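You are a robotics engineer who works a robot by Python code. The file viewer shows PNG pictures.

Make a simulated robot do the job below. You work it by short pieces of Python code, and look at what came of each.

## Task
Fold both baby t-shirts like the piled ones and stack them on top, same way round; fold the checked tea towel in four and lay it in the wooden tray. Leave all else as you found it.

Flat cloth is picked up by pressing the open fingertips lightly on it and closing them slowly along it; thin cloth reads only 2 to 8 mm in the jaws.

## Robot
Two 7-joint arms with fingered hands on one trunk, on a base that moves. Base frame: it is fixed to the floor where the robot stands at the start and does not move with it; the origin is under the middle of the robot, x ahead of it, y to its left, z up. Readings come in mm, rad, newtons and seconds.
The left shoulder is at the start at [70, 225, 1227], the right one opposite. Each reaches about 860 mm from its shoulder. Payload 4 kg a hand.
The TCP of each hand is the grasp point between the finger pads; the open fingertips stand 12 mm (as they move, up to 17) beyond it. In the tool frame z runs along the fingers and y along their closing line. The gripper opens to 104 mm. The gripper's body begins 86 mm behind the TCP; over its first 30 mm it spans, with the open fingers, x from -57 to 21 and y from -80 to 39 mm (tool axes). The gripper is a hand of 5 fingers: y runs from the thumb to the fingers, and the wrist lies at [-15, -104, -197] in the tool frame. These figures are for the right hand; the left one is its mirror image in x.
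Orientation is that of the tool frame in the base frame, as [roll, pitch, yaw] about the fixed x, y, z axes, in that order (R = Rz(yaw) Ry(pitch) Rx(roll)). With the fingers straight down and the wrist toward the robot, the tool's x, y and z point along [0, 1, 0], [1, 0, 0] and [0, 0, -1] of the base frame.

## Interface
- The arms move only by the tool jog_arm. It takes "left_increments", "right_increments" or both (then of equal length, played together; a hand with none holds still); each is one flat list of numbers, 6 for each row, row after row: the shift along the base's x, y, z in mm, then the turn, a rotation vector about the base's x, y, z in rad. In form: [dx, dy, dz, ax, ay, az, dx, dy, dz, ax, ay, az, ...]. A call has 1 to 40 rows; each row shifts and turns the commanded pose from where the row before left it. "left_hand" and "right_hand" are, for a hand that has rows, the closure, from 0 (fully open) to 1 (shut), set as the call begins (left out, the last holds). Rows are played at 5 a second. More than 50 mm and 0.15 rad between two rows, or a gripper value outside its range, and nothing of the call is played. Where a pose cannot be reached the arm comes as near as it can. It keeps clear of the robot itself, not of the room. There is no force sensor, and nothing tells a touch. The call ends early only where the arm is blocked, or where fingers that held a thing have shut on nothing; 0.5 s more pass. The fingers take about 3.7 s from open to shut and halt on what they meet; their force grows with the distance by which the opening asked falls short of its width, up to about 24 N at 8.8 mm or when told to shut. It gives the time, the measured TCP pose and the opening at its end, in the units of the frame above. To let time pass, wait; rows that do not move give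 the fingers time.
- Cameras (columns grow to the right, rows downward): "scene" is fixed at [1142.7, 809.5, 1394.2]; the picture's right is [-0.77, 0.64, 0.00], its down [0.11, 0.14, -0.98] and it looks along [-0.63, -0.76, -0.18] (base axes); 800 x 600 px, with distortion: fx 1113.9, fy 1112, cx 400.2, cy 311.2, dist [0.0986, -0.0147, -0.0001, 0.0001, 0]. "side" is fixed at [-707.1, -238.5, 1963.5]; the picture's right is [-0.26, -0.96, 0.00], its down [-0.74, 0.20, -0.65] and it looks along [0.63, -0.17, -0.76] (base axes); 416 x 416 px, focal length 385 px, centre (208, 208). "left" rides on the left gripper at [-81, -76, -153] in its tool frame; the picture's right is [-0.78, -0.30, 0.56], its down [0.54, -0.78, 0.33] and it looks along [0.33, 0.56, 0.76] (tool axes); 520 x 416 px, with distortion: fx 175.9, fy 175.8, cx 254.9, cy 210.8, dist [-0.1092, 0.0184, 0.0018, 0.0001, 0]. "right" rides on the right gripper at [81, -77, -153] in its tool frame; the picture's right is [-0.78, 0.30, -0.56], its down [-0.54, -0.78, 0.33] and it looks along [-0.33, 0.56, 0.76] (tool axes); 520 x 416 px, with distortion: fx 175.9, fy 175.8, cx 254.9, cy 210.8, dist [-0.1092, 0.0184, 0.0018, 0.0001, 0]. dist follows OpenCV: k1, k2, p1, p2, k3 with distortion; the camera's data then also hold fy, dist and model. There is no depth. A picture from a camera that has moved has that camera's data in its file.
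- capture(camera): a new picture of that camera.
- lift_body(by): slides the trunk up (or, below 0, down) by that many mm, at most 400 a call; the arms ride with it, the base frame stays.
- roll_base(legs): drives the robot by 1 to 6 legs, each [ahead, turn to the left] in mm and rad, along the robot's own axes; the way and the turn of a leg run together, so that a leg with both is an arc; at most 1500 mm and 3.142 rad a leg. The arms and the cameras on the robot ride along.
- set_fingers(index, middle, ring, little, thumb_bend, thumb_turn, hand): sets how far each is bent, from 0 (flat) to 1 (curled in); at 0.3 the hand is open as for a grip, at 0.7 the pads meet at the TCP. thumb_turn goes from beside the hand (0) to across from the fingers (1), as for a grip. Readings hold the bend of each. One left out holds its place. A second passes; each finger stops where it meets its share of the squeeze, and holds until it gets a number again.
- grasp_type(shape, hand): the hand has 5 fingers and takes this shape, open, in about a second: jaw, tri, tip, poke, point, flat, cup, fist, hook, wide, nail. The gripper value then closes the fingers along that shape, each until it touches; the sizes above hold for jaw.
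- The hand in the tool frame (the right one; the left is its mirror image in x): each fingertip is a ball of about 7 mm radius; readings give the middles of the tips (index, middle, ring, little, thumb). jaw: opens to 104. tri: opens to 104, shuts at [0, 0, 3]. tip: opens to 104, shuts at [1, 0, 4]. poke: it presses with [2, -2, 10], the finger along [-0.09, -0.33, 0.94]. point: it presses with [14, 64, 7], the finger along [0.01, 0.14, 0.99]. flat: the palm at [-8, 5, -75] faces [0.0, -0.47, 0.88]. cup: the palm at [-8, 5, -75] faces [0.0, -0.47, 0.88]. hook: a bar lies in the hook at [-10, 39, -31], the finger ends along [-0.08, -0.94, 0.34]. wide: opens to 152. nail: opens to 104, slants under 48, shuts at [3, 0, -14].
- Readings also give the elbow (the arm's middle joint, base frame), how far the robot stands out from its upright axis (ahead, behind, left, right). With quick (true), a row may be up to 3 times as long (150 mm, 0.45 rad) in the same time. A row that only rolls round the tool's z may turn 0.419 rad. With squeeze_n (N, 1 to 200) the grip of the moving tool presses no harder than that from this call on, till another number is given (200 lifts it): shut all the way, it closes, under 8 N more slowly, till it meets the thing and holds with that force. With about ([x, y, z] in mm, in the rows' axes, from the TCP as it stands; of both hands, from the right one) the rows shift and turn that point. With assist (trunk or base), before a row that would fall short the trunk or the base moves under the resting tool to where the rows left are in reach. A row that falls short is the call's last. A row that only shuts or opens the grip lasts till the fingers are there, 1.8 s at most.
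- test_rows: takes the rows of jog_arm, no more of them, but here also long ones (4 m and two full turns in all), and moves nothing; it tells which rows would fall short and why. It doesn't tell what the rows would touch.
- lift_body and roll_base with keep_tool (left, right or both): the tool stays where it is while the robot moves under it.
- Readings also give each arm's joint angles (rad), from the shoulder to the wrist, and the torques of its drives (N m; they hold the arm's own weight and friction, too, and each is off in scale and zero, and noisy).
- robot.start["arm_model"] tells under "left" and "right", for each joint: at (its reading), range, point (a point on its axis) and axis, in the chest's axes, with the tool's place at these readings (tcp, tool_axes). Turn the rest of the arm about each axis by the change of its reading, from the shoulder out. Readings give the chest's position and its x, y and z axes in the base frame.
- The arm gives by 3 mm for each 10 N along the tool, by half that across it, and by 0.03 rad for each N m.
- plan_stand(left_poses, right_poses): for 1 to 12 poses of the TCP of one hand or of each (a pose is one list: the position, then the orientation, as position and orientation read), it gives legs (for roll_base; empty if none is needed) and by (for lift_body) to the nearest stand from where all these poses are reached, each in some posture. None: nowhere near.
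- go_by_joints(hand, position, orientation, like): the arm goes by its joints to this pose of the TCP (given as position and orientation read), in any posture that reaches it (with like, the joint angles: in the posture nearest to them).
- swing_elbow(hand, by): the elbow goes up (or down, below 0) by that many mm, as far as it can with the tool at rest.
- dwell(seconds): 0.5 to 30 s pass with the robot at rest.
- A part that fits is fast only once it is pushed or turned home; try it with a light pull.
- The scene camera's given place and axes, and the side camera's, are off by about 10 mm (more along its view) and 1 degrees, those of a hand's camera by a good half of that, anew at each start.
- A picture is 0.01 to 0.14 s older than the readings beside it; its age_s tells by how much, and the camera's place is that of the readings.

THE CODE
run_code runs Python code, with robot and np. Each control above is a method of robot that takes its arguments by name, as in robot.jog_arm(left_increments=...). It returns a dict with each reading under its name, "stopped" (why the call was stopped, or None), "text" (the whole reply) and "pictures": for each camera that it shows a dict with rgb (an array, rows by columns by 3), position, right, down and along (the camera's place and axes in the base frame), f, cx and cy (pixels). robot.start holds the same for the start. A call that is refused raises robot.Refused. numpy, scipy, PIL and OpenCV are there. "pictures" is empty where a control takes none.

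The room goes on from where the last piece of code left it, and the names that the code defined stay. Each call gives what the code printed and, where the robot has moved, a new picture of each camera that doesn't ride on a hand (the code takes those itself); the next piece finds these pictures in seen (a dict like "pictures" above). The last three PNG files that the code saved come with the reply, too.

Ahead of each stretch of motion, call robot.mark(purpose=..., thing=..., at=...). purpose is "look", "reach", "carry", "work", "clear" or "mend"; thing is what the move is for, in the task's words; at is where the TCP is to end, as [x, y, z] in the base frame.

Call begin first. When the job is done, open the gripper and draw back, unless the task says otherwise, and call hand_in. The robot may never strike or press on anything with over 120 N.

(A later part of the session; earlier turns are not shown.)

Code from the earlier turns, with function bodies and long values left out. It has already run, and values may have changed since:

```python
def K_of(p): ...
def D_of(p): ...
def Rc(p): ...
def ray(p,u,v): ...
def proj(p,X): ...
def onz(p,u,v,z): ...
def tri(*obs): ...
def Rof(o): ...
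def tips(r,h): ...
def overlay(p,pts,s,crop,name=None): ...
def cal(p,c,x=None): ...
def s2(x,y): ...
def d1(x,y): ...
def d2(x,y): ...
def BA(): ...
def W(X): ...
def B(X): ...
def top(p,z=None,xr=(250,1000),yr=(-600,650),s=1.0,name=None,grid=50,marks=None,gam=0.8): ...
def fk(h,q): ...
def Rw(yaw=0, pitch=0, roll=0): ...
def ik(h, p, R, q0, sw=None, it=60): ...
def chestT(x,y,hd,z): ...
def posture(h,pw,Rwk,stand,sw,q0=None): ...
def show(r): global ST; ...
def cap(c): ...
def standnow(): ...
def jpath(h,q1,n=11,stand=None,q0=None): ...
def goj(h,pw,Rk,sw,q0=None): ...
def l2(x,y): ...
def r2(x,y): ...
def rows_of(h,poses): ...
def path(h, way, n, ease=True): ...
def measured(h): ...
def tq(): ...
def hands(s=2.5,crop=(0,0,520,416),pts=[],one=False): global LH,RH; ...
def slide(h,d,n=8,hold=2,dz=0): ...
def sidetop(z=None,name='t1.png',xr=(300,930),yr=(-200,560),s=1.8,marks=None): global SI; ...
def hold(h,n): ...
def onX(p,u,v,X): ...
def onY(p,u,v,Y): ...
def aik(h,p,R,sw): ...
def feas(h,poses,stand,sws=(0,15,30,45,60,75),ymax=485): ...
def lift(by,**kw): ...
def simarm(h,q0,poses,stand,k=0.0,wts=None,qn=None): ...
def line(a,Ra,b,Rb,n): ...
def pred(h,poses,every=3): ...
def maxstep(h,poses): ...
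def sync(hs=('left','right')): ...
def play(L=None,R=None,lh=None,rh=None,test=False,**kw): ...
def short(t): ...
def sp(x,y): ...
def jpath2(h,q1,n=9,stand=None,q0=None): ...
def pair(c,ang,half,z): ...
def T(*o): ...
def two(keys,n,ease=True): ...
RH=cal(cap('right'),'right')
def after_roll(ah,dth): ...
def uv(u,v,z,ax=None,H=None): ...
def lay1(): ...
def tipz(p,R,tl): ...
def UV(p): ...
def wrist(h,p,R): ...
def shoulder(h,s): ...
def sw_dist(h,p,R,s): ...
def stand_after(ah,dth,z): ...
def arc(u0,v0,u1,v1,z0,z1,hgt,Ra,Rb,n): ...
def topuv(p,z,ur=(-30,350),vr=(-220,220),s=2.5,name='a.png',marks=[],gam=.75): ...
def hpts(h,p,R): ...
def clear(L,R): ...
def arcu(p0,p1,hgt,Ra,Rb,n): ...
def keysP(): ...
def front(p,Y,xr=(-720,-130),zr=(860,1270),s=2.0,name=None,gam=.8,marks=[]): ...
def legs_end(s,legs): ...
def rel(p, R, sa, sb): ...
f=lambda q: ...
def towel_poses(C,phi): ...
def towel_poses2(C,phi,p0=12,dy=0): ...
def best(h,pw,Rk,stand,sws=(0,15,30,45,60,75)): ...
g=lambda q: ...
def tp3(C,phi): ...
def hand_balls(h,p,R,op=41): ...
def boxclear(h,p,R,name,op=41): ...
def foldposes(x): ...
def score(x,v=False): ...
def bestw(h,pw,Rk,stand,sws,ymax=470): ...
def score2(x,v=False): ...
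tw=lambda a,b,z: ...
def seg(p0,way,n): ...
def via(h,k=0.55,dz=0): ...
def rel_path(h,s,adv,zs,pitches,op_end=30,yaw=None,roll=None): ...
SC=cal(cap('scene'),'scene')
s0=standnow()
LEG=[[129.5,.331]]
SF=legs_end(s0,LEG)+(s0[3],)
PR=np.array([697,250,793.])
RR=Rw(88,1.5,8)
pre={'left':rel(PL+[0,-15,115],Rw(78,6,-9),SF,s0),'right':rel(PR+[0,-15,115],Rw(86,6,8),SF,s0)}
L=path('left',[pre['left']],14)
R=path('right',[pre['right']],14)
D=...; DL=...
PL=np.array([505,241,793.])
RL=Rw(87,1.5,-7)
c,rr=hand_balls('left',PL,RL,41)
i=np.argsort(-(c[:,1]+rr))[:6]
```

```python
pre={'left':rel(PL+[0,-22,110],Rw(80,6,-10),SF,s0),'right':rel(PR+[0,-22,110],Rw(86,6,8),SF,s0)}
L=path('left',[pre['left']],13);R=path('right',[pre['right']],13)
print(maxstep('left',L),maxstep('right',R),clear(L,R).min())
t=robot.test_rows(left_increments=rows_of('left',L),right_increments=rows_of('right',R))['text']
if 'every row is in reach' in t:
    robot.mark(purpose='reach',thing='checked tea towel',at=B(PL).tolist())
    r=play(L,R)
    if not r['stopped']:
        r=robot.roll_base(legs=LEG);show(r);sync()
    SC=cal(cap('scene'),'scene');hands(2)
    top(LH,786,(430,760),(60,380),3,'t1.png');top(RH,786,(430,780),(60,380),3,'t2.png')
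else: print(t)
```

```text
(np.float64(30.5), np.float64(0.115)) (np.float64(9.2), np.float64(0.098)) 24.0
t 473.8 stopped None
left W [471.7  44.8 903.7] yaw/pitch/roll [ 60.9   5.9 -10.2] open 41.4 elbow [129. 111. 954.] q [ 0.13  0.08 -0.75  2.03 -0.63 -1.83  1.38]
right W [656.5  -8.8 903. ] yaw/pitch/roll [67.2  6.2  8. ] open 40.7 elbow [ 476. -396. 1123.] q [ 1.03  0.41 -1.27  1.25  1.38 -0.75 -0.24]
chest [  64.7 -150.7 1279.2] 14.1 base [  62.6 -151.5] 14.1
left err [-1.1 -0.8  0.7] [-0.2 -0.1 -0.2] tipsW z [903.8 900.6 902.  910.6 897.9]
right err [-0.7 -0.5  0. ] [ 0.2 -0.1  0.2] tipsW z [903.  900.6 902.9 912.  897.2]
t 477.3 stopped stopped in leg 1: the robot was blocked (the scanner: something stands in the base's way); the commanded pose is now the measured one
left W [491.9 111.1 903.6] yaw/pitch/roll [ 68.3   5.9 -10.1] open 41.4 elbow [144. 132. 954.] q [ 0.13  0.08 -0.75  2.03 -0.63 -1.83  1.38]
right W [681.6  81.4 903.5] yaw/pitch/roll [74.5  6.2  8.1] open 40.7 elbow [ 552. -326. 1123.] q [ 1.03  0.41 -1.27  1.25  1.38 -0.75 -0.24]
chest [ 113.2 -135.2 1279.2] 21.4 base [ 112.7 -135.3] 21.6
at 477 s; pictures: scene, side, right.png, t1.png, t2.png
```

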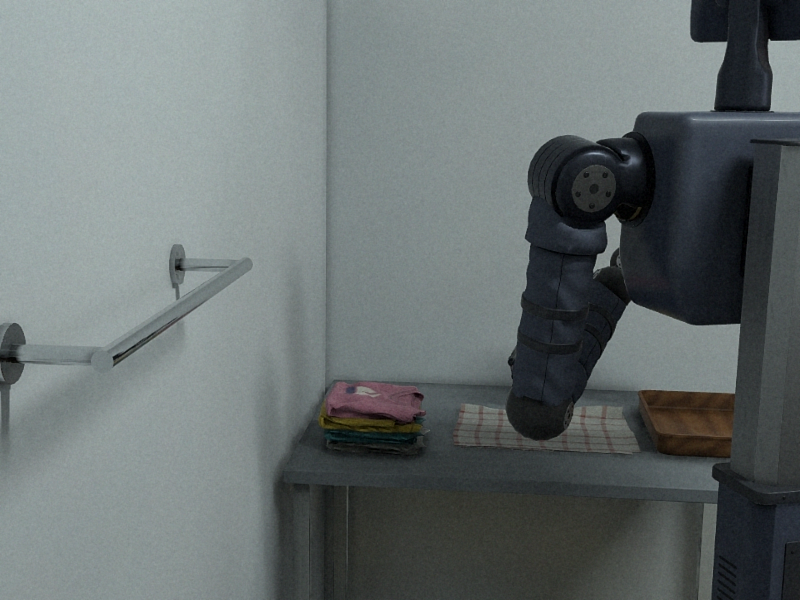

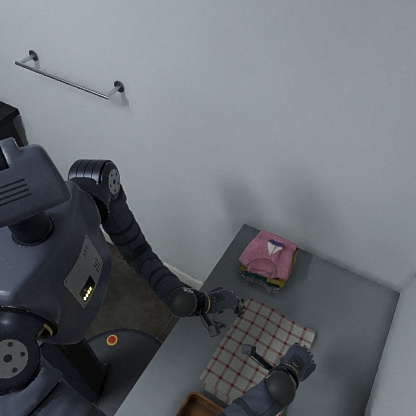

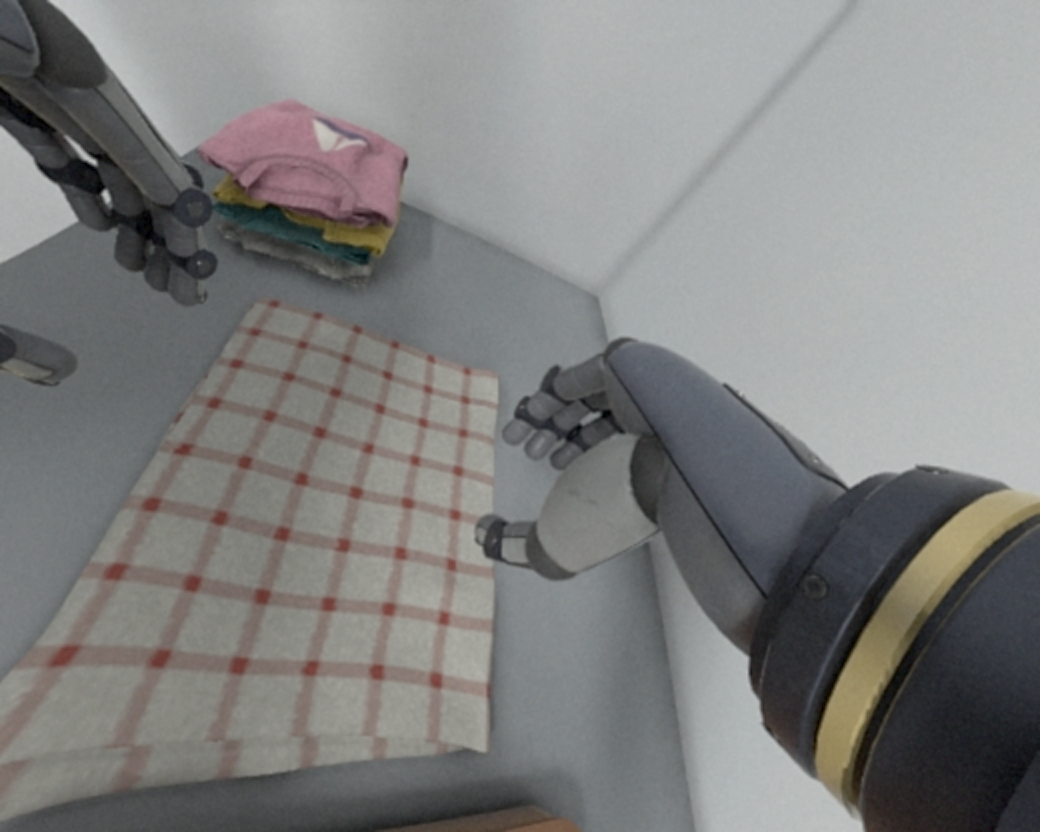

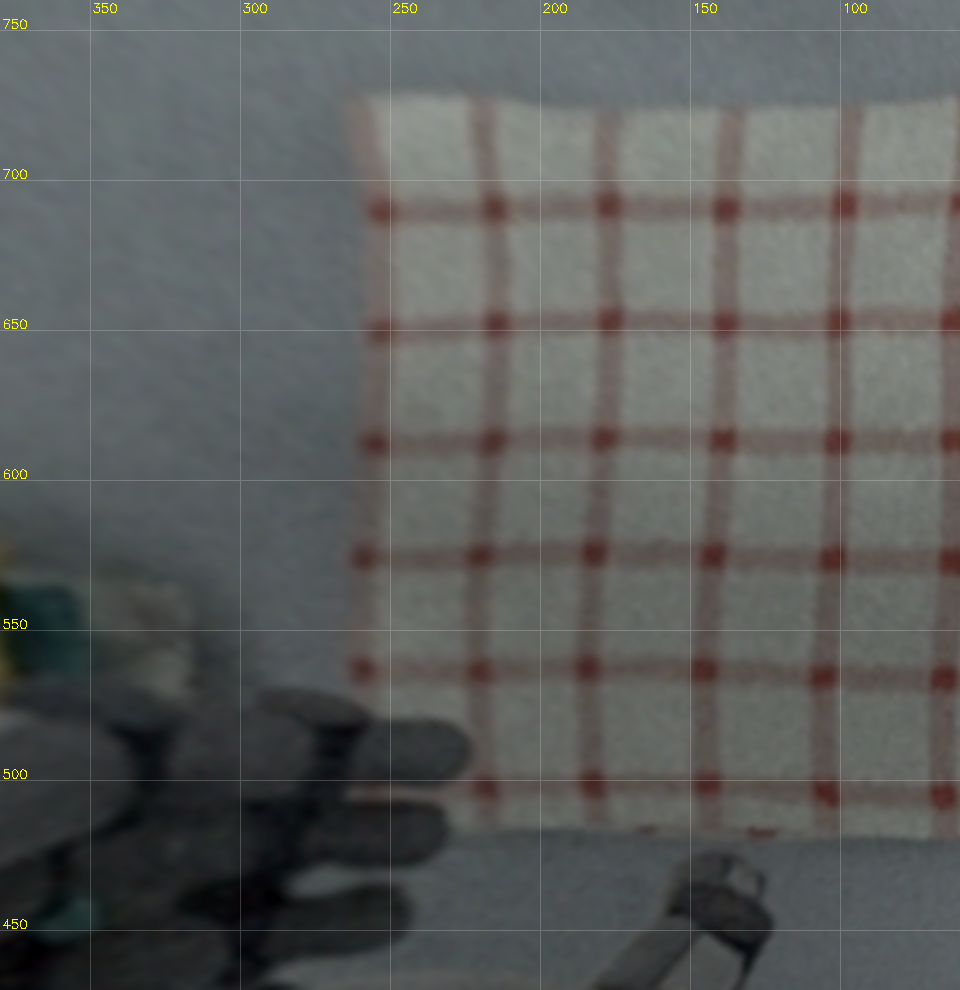

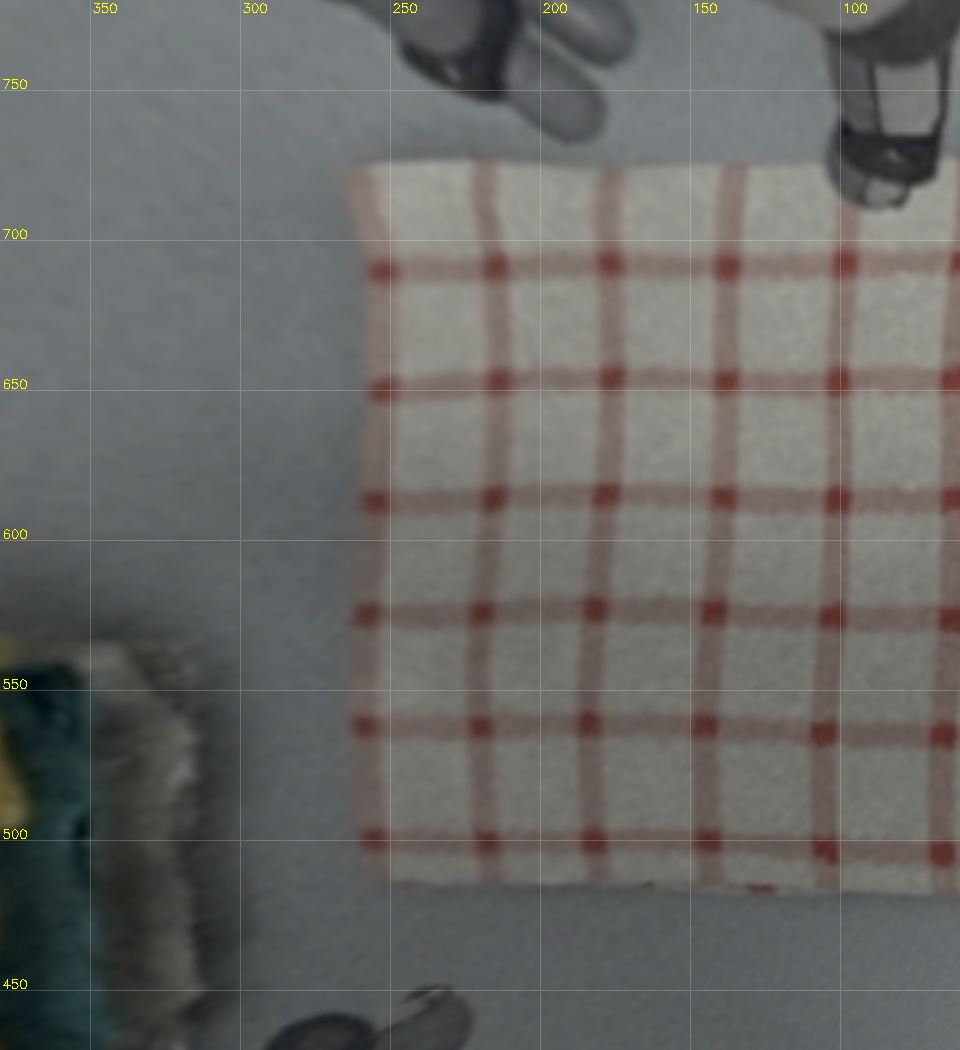

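```python
print(ST['text'][:900]);print(ST['stands out'])
overlay(SC,[],5,(640,430,800,600),'scene.png')
for u in (270,283,293,310): print(u,onX(SC,u,520,350))
for u in (702,710,720): print(u,onX(SC,u,530,350))
def ev(st):
    return [bestw('left',p,Rw(yw,pt,ro),st,(0,15,30,45,60,75)) for p,yw,pt,ro in((PL,87,1.5,-7),(PL+[0,-15,130],82,8,-10),((505,130,905),80,14,-12),((505,25,805),80,18,-13))],sw_dist('right',PR,Rw(86,1.5,9),st),sw_dist('left',np.array((505,25,805.)),Rw(80,18,-13),st)
for st in [(113,-135,35,1279),(113,-135,45,1279),(113,-135,45,1230),(113,-135,38,1200),(140,-90,40,1279),(140,-90,40,1240),(140,-90,33,1230),(165,-55,33,1279),(165,-55,30,1240)]: print(st,ev(st))
```

```text
time: 477.3
left_position: [-273.0, -424.0, 903.6]
left_orientation: [3.037, 0.175, 0.38]
left_opening: 41.4
left_shape: jaw
left_bend: [0.55, 0.54, 0.55, 0.55, 0.55, 1.0]
left_fingertips: [[-5.5, 26.6, 3.7], [11.3, 27.9, 4.1], [27.5, 28.2, -0.2], [41.4, 29.6, -11.4], [0.3, -28.1, 2.9]]
left_joint angles: [0.127, 0.08, -0.747, 2.032, -0.627, -1.829, 1.379]
left_joint torques: [6.47, -3.52, 0.81, 6.79, -0.71, 0.52, -0.01]
left_elbow: [-10.0, -195.0, 954.0]
right_position: [-429.1, -535.8, 903.5]
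right_orientation: [3.032, -0.14, 0.521]
right_opening: 40.7
right_shape: jaw
right_bend: [0.55, 0.54, 0.54, 0.54, 0.54, 1.0]
right_fingertips: [[6.4, 26.9, 3.9], [-11.1, 26.9, 3.8], [-26.6, 28.5, -0.5], [-42.5, 30.1, -11.8], [0.4, -28.1, 2.9]]
right_joint angles: [1.026, 0.407, -1.271, 1.251, 1.379, -0.754, -0.236]
right_joint torques: [17.21, -0.01, 6.86, 2.95, 0.27, 0.72, -0.06]
right_elbow: [-
[680.0, 270.0, 310.0, 420.0]
270 [350.  560.8 684.1]
283 [350.  538.8 685. ]
293 [350.  522.  685.7]
310 [350.  493.4 687. ]
702 [ 350.  -145.3  702.2]
710 [ 350.  -157.7  703. ]
720 [ 350.  -173.2  703.9]
(113, -135, 35, 1279) ([0.39, 0.24, 0.22, 0.16], 672, 542)
(113, -135, 45, 1279) ([0.44, 0.25, 0.19, 0.06], 637, 564)
(113, -135, 45, 1230) ([0.34, 0.16, 0.12, 0.07], 615, 537)
(113, -135, 38, 1200) ([0.26, 0.13, 0.09, 0.11], 630, 506)
(140, -90, 40, 1279) ([0.36, 0.2, 0.17, 0.08], 610, 553)
(140, -90, 40, 1240) ([0.29, 0.15, 0.11, 0.09], 592, 531)
(140, -90, 33, 1230) ([0.25, 0.13, 0.11, 0.1], 613, 511)
(165, -55, 33, 1279) ([0.35, 0.2, 0.15, 0.08], 598, 542)
(165, -55, 30, 1240) ([0.25, 0.11, 0.11, 0.08], 590, 514)
at 477 s; pictures: scene.png
```

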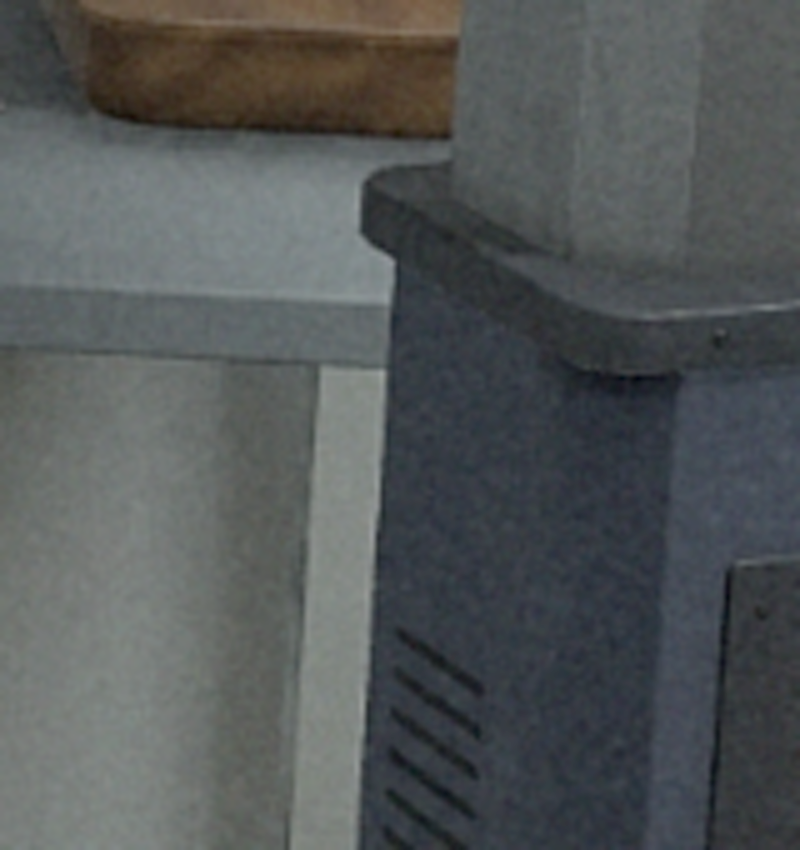

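```python
PR=np.array([693,248,793.])
def ev(st):
    return [bestw('left',p,Rw(yw,pt,ro),st,(0,15,30,45,60,75)) for p,yw,pt,ro in((PL,87,1.5,-7),(PL+[0,-10,140],80,8,-14),((505,140,905),77,12,-17),((505,35,805),76,15,-17))],sw_dist('right',PR,Rw(82,1.5,9),st),sw_dist('left',np.array((505,35,805.)),Rw(76,15,-17),st)
for st in [(113,-135,hd,z) for hd in (38,42,46) for z in (1279,1250,1225)]: print(st,ev(st))
```

```text
(113, -135, 38, 1279) ([0.42, 0.29, 0.29, 0.26], 651, 522)
(113, -135, 38, 1250) ([0.34, 0.24, 0.26, 0.23], 638, 505)
(113, -135, 38, 1225) ([0.33, 0.24, 0.26, 0.23], 628, 491)
(113, -135, 42, 1279) ([0.42, 0.33, 0.32, 0.21], 637, 531)
(113, -135, 42, 1250) ([0.37, 0.24, 0.25, 0.22], 624, 514)
(113, -135, 42, 1225) ([0.31, 0.19, 0.21, 0.21], 614, 500)
(113, -135, 46, 1279) ([0.41, 0.28, 0.27, 0.16], 623, 539)
(113, -135, 46, 1250) ([0.38, 0.28, 0.26, 0.17], 610, 523)
(113, -135, 46, 1225) ([0.32, 0.21, 0.21, 0.17], 599, 509)
at 477 s; pictures: none, as the robot has not moved
```

```python
robot.mark(purpose='reach',thing='checked tea towel',at=B(PL).tolist())
r=robot.roll_base(legs=[[0,float(np.radians(23.4))]],keep_tool='both');show(r);sync()
RL=Rw(87,1.5,-7);RR=Rw(83,1.5,8)
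def tst(L,R): 
    t=robot.test_rows(left_increments=rows_of('left',L),right_increments=rows_of('right',R))['text'];return t.split('left fingertips')[0][:700]
L=path('left',[(PL+[0,-22,55],RL),(PL,RL)],10);R=path('right',[(PR+[0,-22,55],RR),(PR,RR)],10)
L2=seg(L[-1],[(PL+[0,-15,135],Rw(81,8,-13))],5);R2=seg(R[-1],[(PR+[0,-15,135],Rw(86,8,10))],5)
L3=seg(L2[-1],[((505,140,905),Rw(77,12,-17)),((505,35,805),Rw(76,15,-17))],12);R3=seg(R2[-1],[((693,140,905),Rw(90,12,12)),((693,35,805),Rw(92,15,12))],12)
print(clear(L+L2+L3,R+R2+R3));pred('left',L+L2+L3,5);pred('right',R+R2+R3,5)
print(tst(L+L2+L3,R+R2+R3))
```

```text
t 480.6 stopped None
left W [491.7 111.  903.6] yaw/pitch/roll [ 68.4   5.9 -10. ] open 41.4 elbow [126.  99. 963.] q [ 0.23 -0.1  -0.92  1.82 -0.61 -1.73  1.31]
right W [681.4  81.5 903.2] yaw/pitch/roll [74.6  6.2  8.1] open 40.7 elbow [ 599. -342. 1142.] q [ 0.9   0.86 -1.21  1.57  1.3  -0.65 -0.01]
chest [ 113.1 -135.4 1278.5] 38.2 base [ 115.2 -133.6] 38.4
[27. 23. 17. 11.  5. -0. -0.  0.  0.  0.  6. 15. 24. 33. 40. 44. 51. 58. 67. 76. 77. 78. 80. 81. 82. 83. 84.]
    left 4 [504. 200. 867.] E [149. 117. 972.] [ 0.31 -0.11 -0.71  1.6  -0.56 -1.69  1.4 ]
    left 9 [505. 241. 793.] E [150. 127. 974.] [ 0.33 -0.09 -0.65  1.35 -0.54 -1.51  1.53]
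    left 14 [505. 226. 928.] E [145. 137. 973.] [ 0.34 -0.05 -0.71  1.77 -0.58 -1.71  1.34]
    left 19 [505. 137. 904.] E [121. 100. 962.] [ 0.22 -0.09 -0.92  1.76 -0.74 -1.64  1.5 ]
    left 24 [505.  52. 831.] E [118.  55. 962.] [ 0.13 -0.19 -1.08  1.48 -0.9  -1.57  1.76]
    left 26 [505.  35. 805.] E [120.  45. 964.] [ 0.12 -0.22 -1.11  1.36 -0.93 -1.53  1.85]
    right 4 [692. 195. 873.] E [ 592. -203. 1124.] [ 1.02  0.44 -1.23  1.04  1.44 -0.75 -0.32]
    right 9 [693. 248. 793.] E [ 554. -135. 1104.] [ 0.99  0.2  -1.21  0.64  1.63 -0.72 -0.65]
    right 14 [693. 233. 928.] E [ 595. -175. 1146.] [ 1.11  0.38 -1.2   0.93  1.65 -0.81 -0.53]
    right 19 [693. 140. 905.] E [ 598. -268. 1121.] [ 0.94  0.63 -1.1   1.16  1.8  -0.82 -0.74]
    right 24 [693.  53. 832.] E [ 573. -326. 1090.] [ 0.7   0.74 -0.98  1.15  1.98 -0.82 -1.1 ]
    right 26 [693.  35. 805.] E [ 564. -329. 1079.] [ 0.64  0.72 -0.94  1.08  2.03 -0.84 -1.23]
right hand would fall short: row 10 (row 10: the arm is stretched; short by 13.0 mm and 0.0 rad; another posture of the arm reaches the last pose; with assist the robot looks for a place from which the rows are in reach)
at 481 s; pictures: scene, side
```

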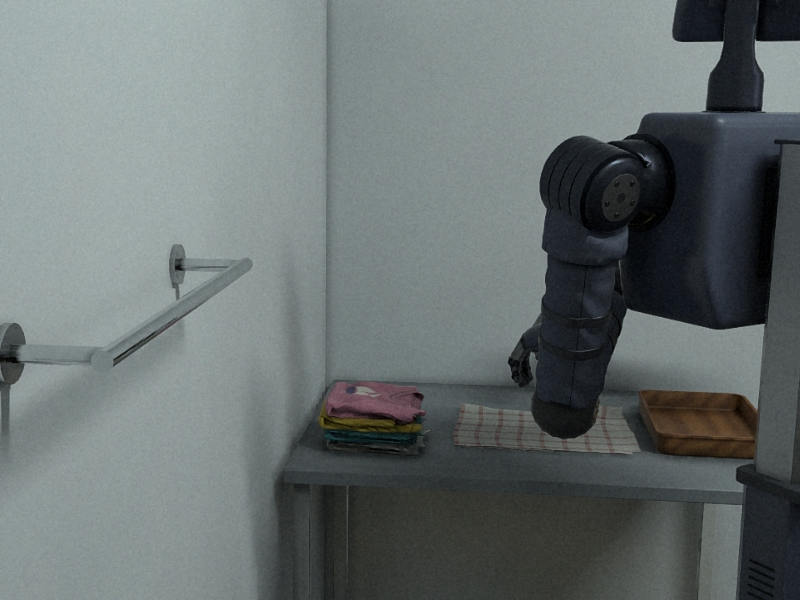

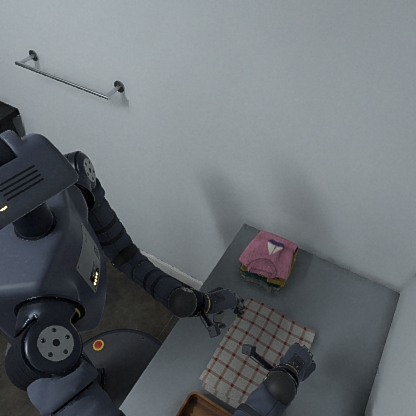

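```python
print([l for l in ST['text'].split('\n') if not l.startswith(('left_','right_'))])
s0=standnow()
for PRx,yl,rl,yr,rr_ in [(695,85,-5,86,7),(697,84,-4,85,8),(697,84,-6,88,6),(700,84,-5,84,8),(697,86,-3,85,8)]:
    a=(PL,Rw(yl,1.5,rl));b=(np.array([PRx,247,793.]),Rw(yr,1.5,rr_))
    print(PRx,yl,rl,yr,rr_,clear([a],[b]),[sw_dist('right',*b,s0[:3]+(z,)) for z in (1279,1240,1220,1200)],round(boxclear('left',*a,'pile')))
for z in (1240,1220,1200): print(z,ev(s0[:3]+(z,)))
```

```text
['time: 480.6', 'trunk travel left (down, up): [-774.0, 166.0]', 'robot x, y, heading: [-175.8, 14.5, -1.695]', 'stands out: [650.0, 270.0, 310.0, 540.0]', 'chest position: [-175.6, 17.3, 1278.5]', 'chest axes: [[-0.1267, -0.9919, 0.0], [0.9919, -0.1267, 0.0002], [-0.0002, 0.0, 1.0]]', 'cut short: leg 1']
695 85 -5 86 7 [0.] [653, 636, 628, 621] 8
697 84 -4 85 8 [3.] [655, 638, 630, 623] 7
697 84 -6 88 6 [6.] [655, 638, 631, 623] 7
700 84 -5 84 8 [8.] [655, 639, 631, 624] 7
697 86 -3 85 8 [-3.] [655, 638, 630, 623] 8
1240 ([0.34, 0.24, 0.26, 0.23], 634, 499)
1220 ([0.32, 0.24, 0.25, 0.23], 626, 488)
1200 ([0.27, 0.18, 0.18, 0.21], 618, 478)
at 481 s; pictures: none, as the robot has not moved
```

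```python
robot.mark(purpose='reach',thing='checked tea towel',at=B(PL).tolist())
lift(-72)
PL=np.array([503,241,793.]);PR=np.array([700,246,793.]);RL=Rw(83,1.5,-4.5);RR=Rw(85,1.5,7)
L=path('left',[(PL+[0,-18,30],RL),(PL,RL)],9);R=path('right',[(PR+[0,-18,30],RR),(PR,RR)],9)
L2=seg(L[-1],[(PL+[0,-15,135],Rw(80,8,-11))],5);R2=seg(R[-1],[(PR+[0,-15,135],Rw(87,8,9))],5)
L3=seg(L2[-1],[((503,140,905),Rw(77,12,-15)),((503,35,805),Rw(76,15,-16))],12);R3=seg(R2[-1],[((700,140,905),Rw(90,12,12)),((700,35,805),Rw(92,15,12))],12)
print(clear(L+L2+L3,R+R2+R3),sw_dist('right',PR,RR,standnow()),boxclear('left',PL,RL,'pile'));pred('left',L+L2+L3,5)
print(tst(L+L2+L3,R+R2+R3))
```

```text
t 482.1 stopped None
left W [492.2 110.5 832.5] yaw/pitch/roll [ 68.4   5.9 -10. ] open 41.4 elbow [127.  98. 892.] q [ 0.23 -0.1  -0.92  1.82 -0.61 -1.73  1.31]
right W [681.6  81.1 832.4] yaw/pitch/roll [74.6  6.2  8.1] open 40.7 elbow [ 599. -342. 1070.] q [ 0.9   0.86 -1.2   1.57  1.3  -0.66 -0.02]
chest [ 112.9 -135.5 1206.8] 38.2 base [ 115.2 -133.6] 38.4
[29. 26. 22. 18. 13.  8.  7.  8.  8. 13. 21. 30. 37. 43. 48. 54. 61. 70. 78. 80. 82. 84. 86. 88. 89. 90.] 625 6.898908069769448
    left 4 [502. 202. 827.] E [158. 124. 905.] [ 0.35 -0.11 -0.71  1.67 -0.53 -1.77  1.29]
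    left 9 [503. 239. 814.] E [159. 137. 908.] [ 0.38 -0.08 -0.65  1.6  -0.51 -1.72  1.31]
    left 14 [503. 213. 927.] E [178. 141. 918.] [ 0.44 -0.11 -0.72  1.87 -0.59 -1.9   1.21]
    left 19 [503. 117. 893.] E [155.  97. 902.] [ 0.3  -0.16 -0.97  1.85 -0.75 -1.85  1.39]
    left 24 [503.  42. 816.] E [136.  59. 895.] [ 0.19 -0.21 -1.14  1.61 -0.87 -1.74  1.65]
    left 25 [503.  35. 805.] E [135.  56. 895.] [ 0.18 -0.22 -1.15  1.57 -0.88 -1.72  1.69]
every row is in reach
at 482 s; pictures: scene, side
```

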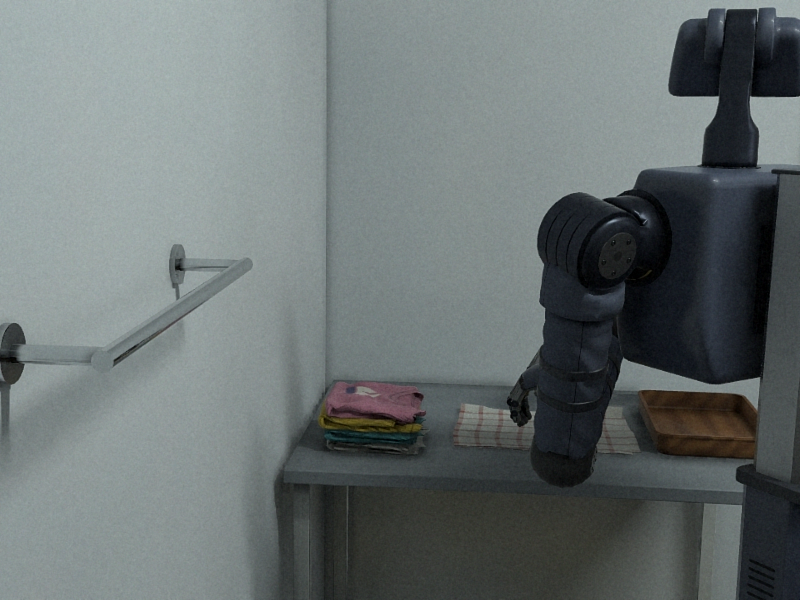

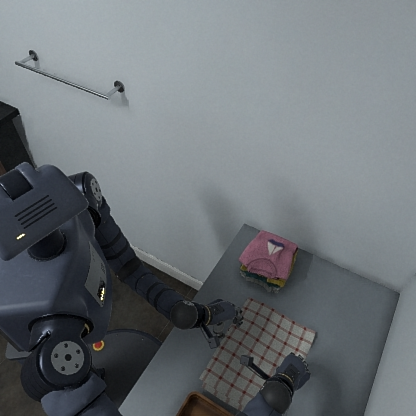

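```python
PL=np.array([502,241,793.3]);PR=np.array([700,245,793.3]);RL=Rw(82,1.5,-3.5);RR=Rw(85,1.5,6.5)
L=path('left',[(PL+[0,-50,35],Rw(78,3,-5)),(PL+[0,-4,20],RL),(PL,RL)],10);R=path('right',[(PR+[0,-55,35],Rw(83,3,7)),(PR+[0,-4,20],RR),(PR,RR)],10)
print(clear(L,R),maxstep('left',L),maxstep('right',R));t=tst(L,R);print(t)
if 'every row' in t:
    robot.mark(purpose='reach',thing='checked tea towel',at=B(PL).tolist())
    r=play(L,R)
    SC=cal(cap('scene'),'scene');hands(4,(150,120,400,340));sidetop(786,'top.png',(400,800),(-100,380),2.5)
```

```text
[29. 26. 23. 19. 15. 12.  9.  6.  7.  7.] (np.float64(20.4), np.float64(0.046)) (np.float64(25.3), np.float64(0.032))
every row is in reach

t 485.1 stopped None
left W [501.9 240.9 794.2] yaw/pitch/roll [82.   1.5 -3.6] open 41.6 elbow [160. 175. 917.] q [ 0.46  0.01 -0.78  1.55 -0.35 -1.75  1.43]
right W [699.5 245.5 793.2] yaw/pitch/roll [85.2  1.4  6.6] open 40.9 elbow [ 563. -117. 1062.] q [ 1.09  0.18 -1.16  0.6   1.54 -0.82 -0.64]
chest [ 112.6 -135.6 1206.5] 38.2 base [ 115.2 -133.6] 38.4
left err [-0.1 -0.1  0.9] [ 0.  -0.1 -0. ] tipsW z [791.6 790.1 793.4 803.8 790.5]
right err [-0.5  0.5 -0.1] [-0.1  0.1  0.2] tipsW z [790.7 788.8 791.3 800.8 789.7]
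at 485 s; pictures: scene, side, left.png, right.png, top.png
```

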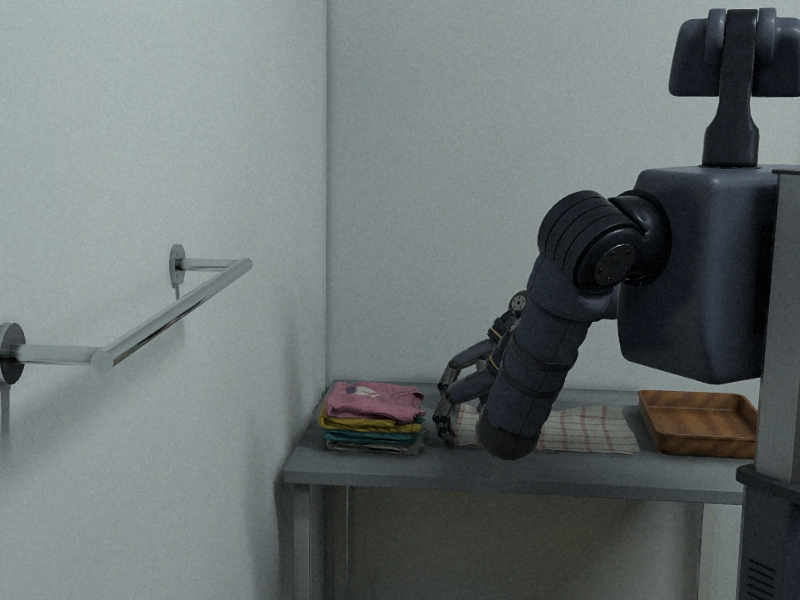

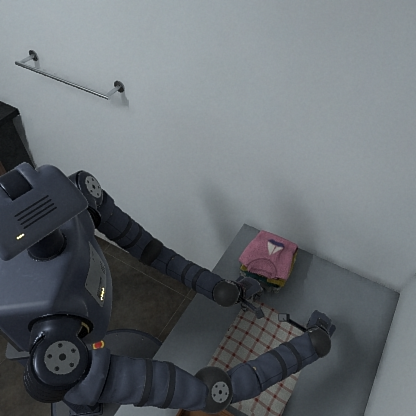

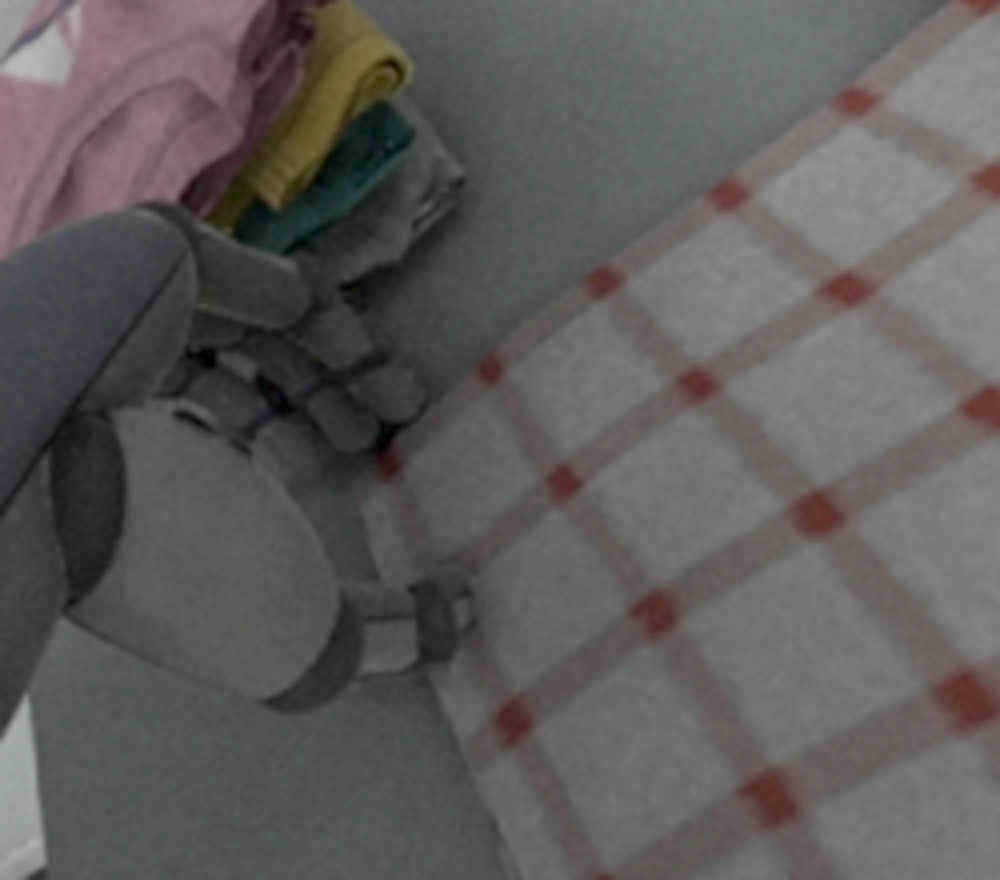

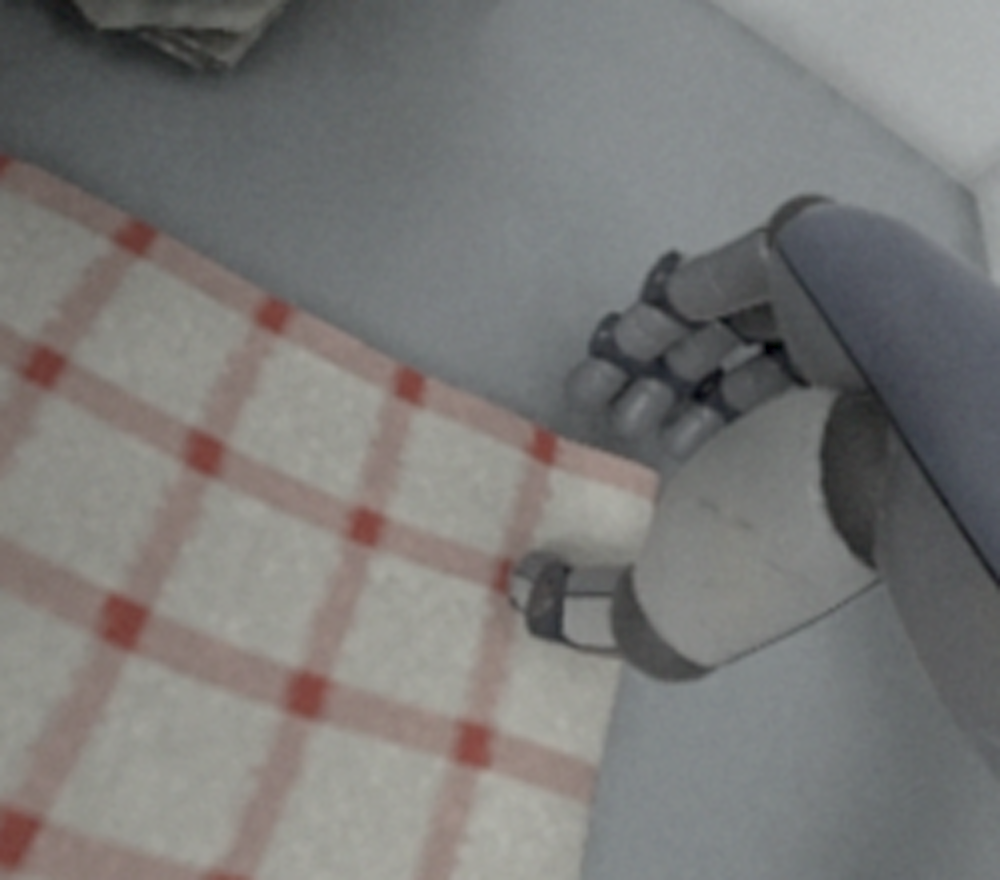

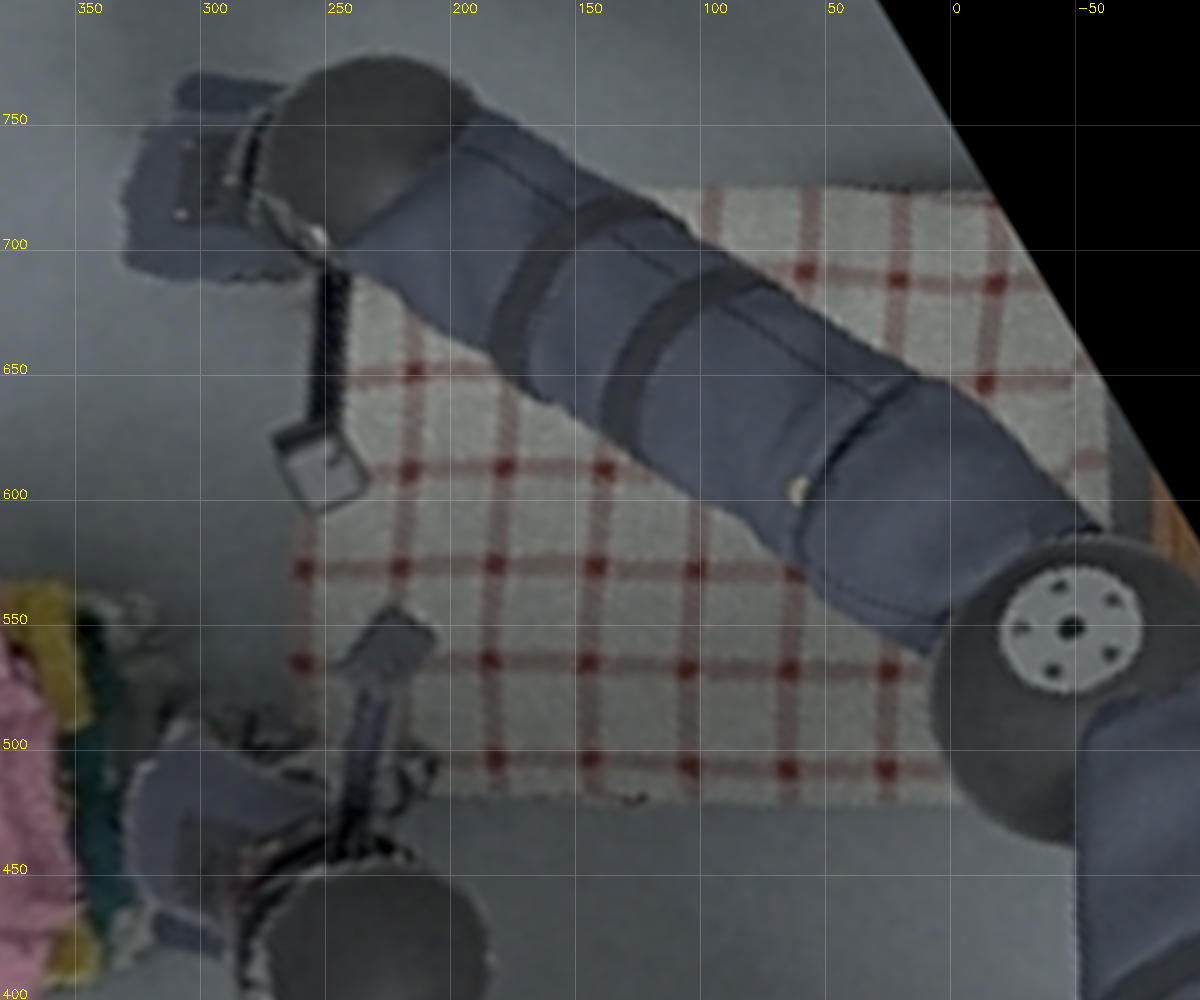

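```python
L=slide('left',-16);R=slide('right',-16)
L+=[(L[-1][0]+[0,-1,k],Rw(82,1.5+k*.05,-3.5-k*.05)) for k in (5,14,26,40)];R+=[(R[-1][0]+[0,-1,k],Rw(85,1.5+k*.05,6.5)) for k in (5,14,26,40)]
robot.mark(purpose='work',thing='checked tea towel',at=B(L[-1][0]).tolist())
r=play(L,R,lh=1,rh=1)
print(r['left_fingertips'],r['right_fingertips'])
SC=cal(cap('scene'),'scene');hands(4,(150,120,400,340));overlay(SC,[],8,(400,360,540,470),'scene.png');
```

```text
t 488.4 stopped None
left W [499.8 224.3 833.1] yaw/pitch/roll [82.1  3.4 -5.5] open 0.0 elbow [164. 174. 918.] q [ 0.47  0.   -0.81  1.66 -0.38 -1.85  1.43]
right W [699.4 228.5 832.7] yaw/pitch/roll [85.1  3.6  6.4] open 0.0 elbow [ 589. -165. 1069.] q [ 1.1   0.34 -1.2   0.89  1.51 -0.82 -0.47]
chest [ 113.2 -135.5 1206.9] 38.2 base [ 115.2 -133.6] 38.4
left err [ 0.1  0.1 -0.2] [-0.1  0.   0.1] tipsW z [829.4 827.2 830.1 841.1 828.9]
right err [ 0.8  0.4 -0.6] [ 0.1 -0.1  0.1] tipsW z [829.6 826.7 828.8 839.5 827.4]
[[-8.4, 4.9, 4.8], [8.7, 1.8, 5.2], [26.1, -1.3, 0.4], [43.8, 2.5, -12.1], [0.5, -6.2, 3.8]] [[7.3, 2.0, 4.1], [-9.2, 2.1, 5.1], [-27.4, 0.8, 0.9], [-42.7, 1.5, -11.6], [0.1, -10.9, 4.7]]
at 488 s; pictures: scene, side, left.png, right.png, scene.png
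```

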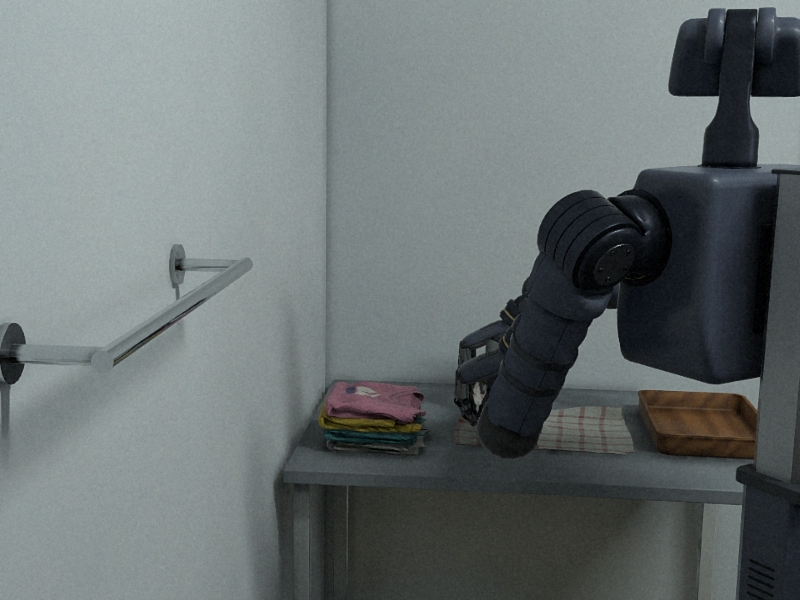

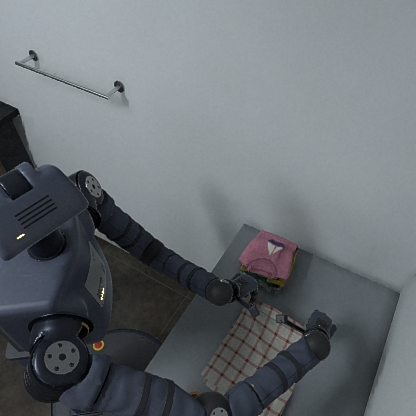

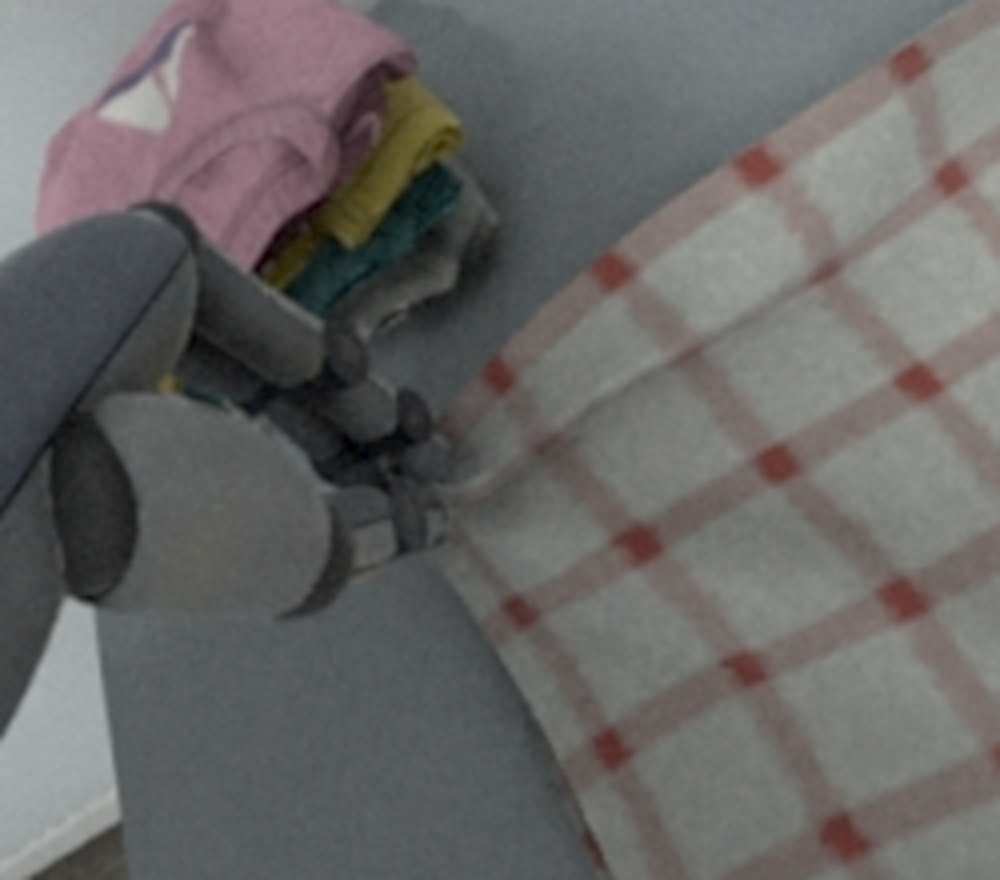

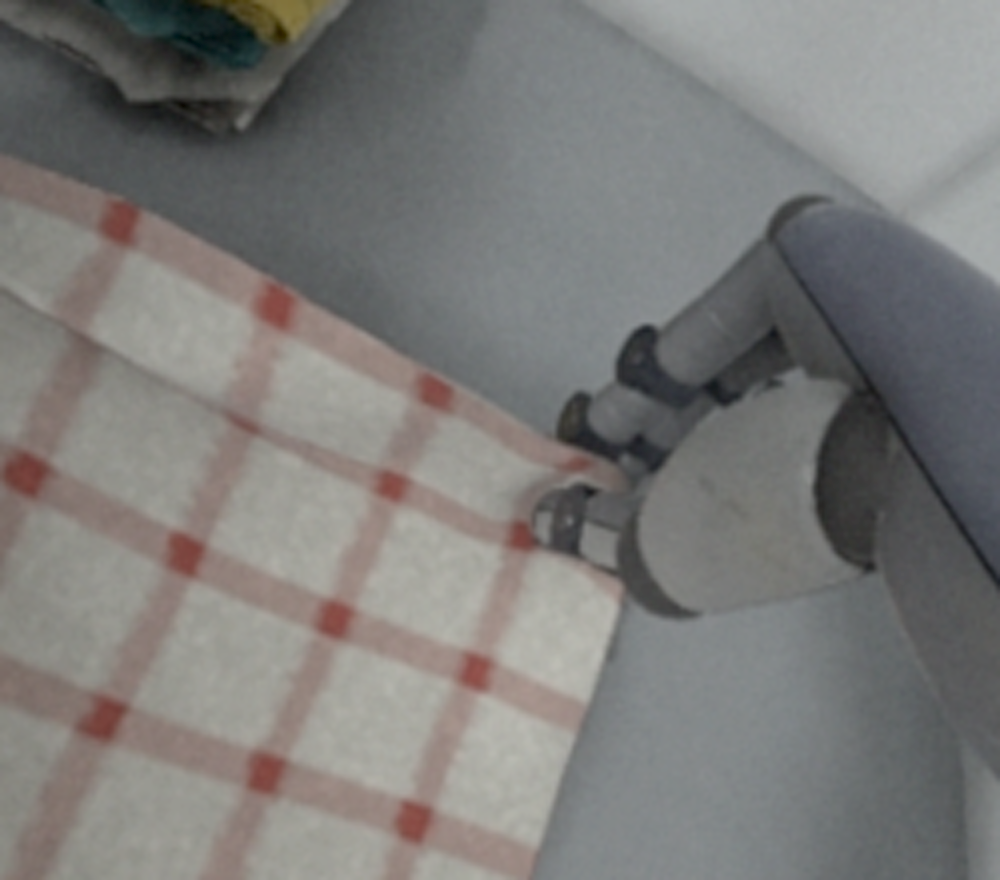

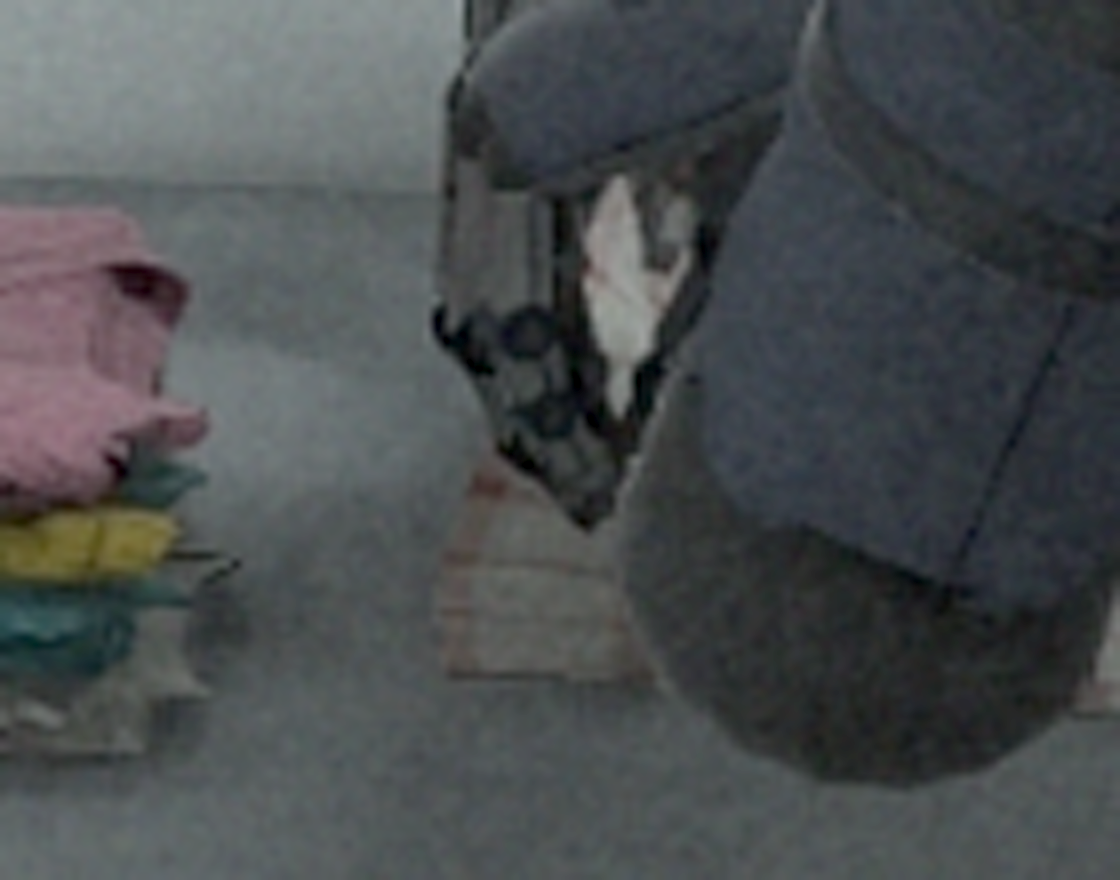

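```python
hands(3)
top(LH,786,(440,760),(60,330),3,'t1.png');
```

```text
at 488 s; pictures: left.png, right.png, t1.png
```

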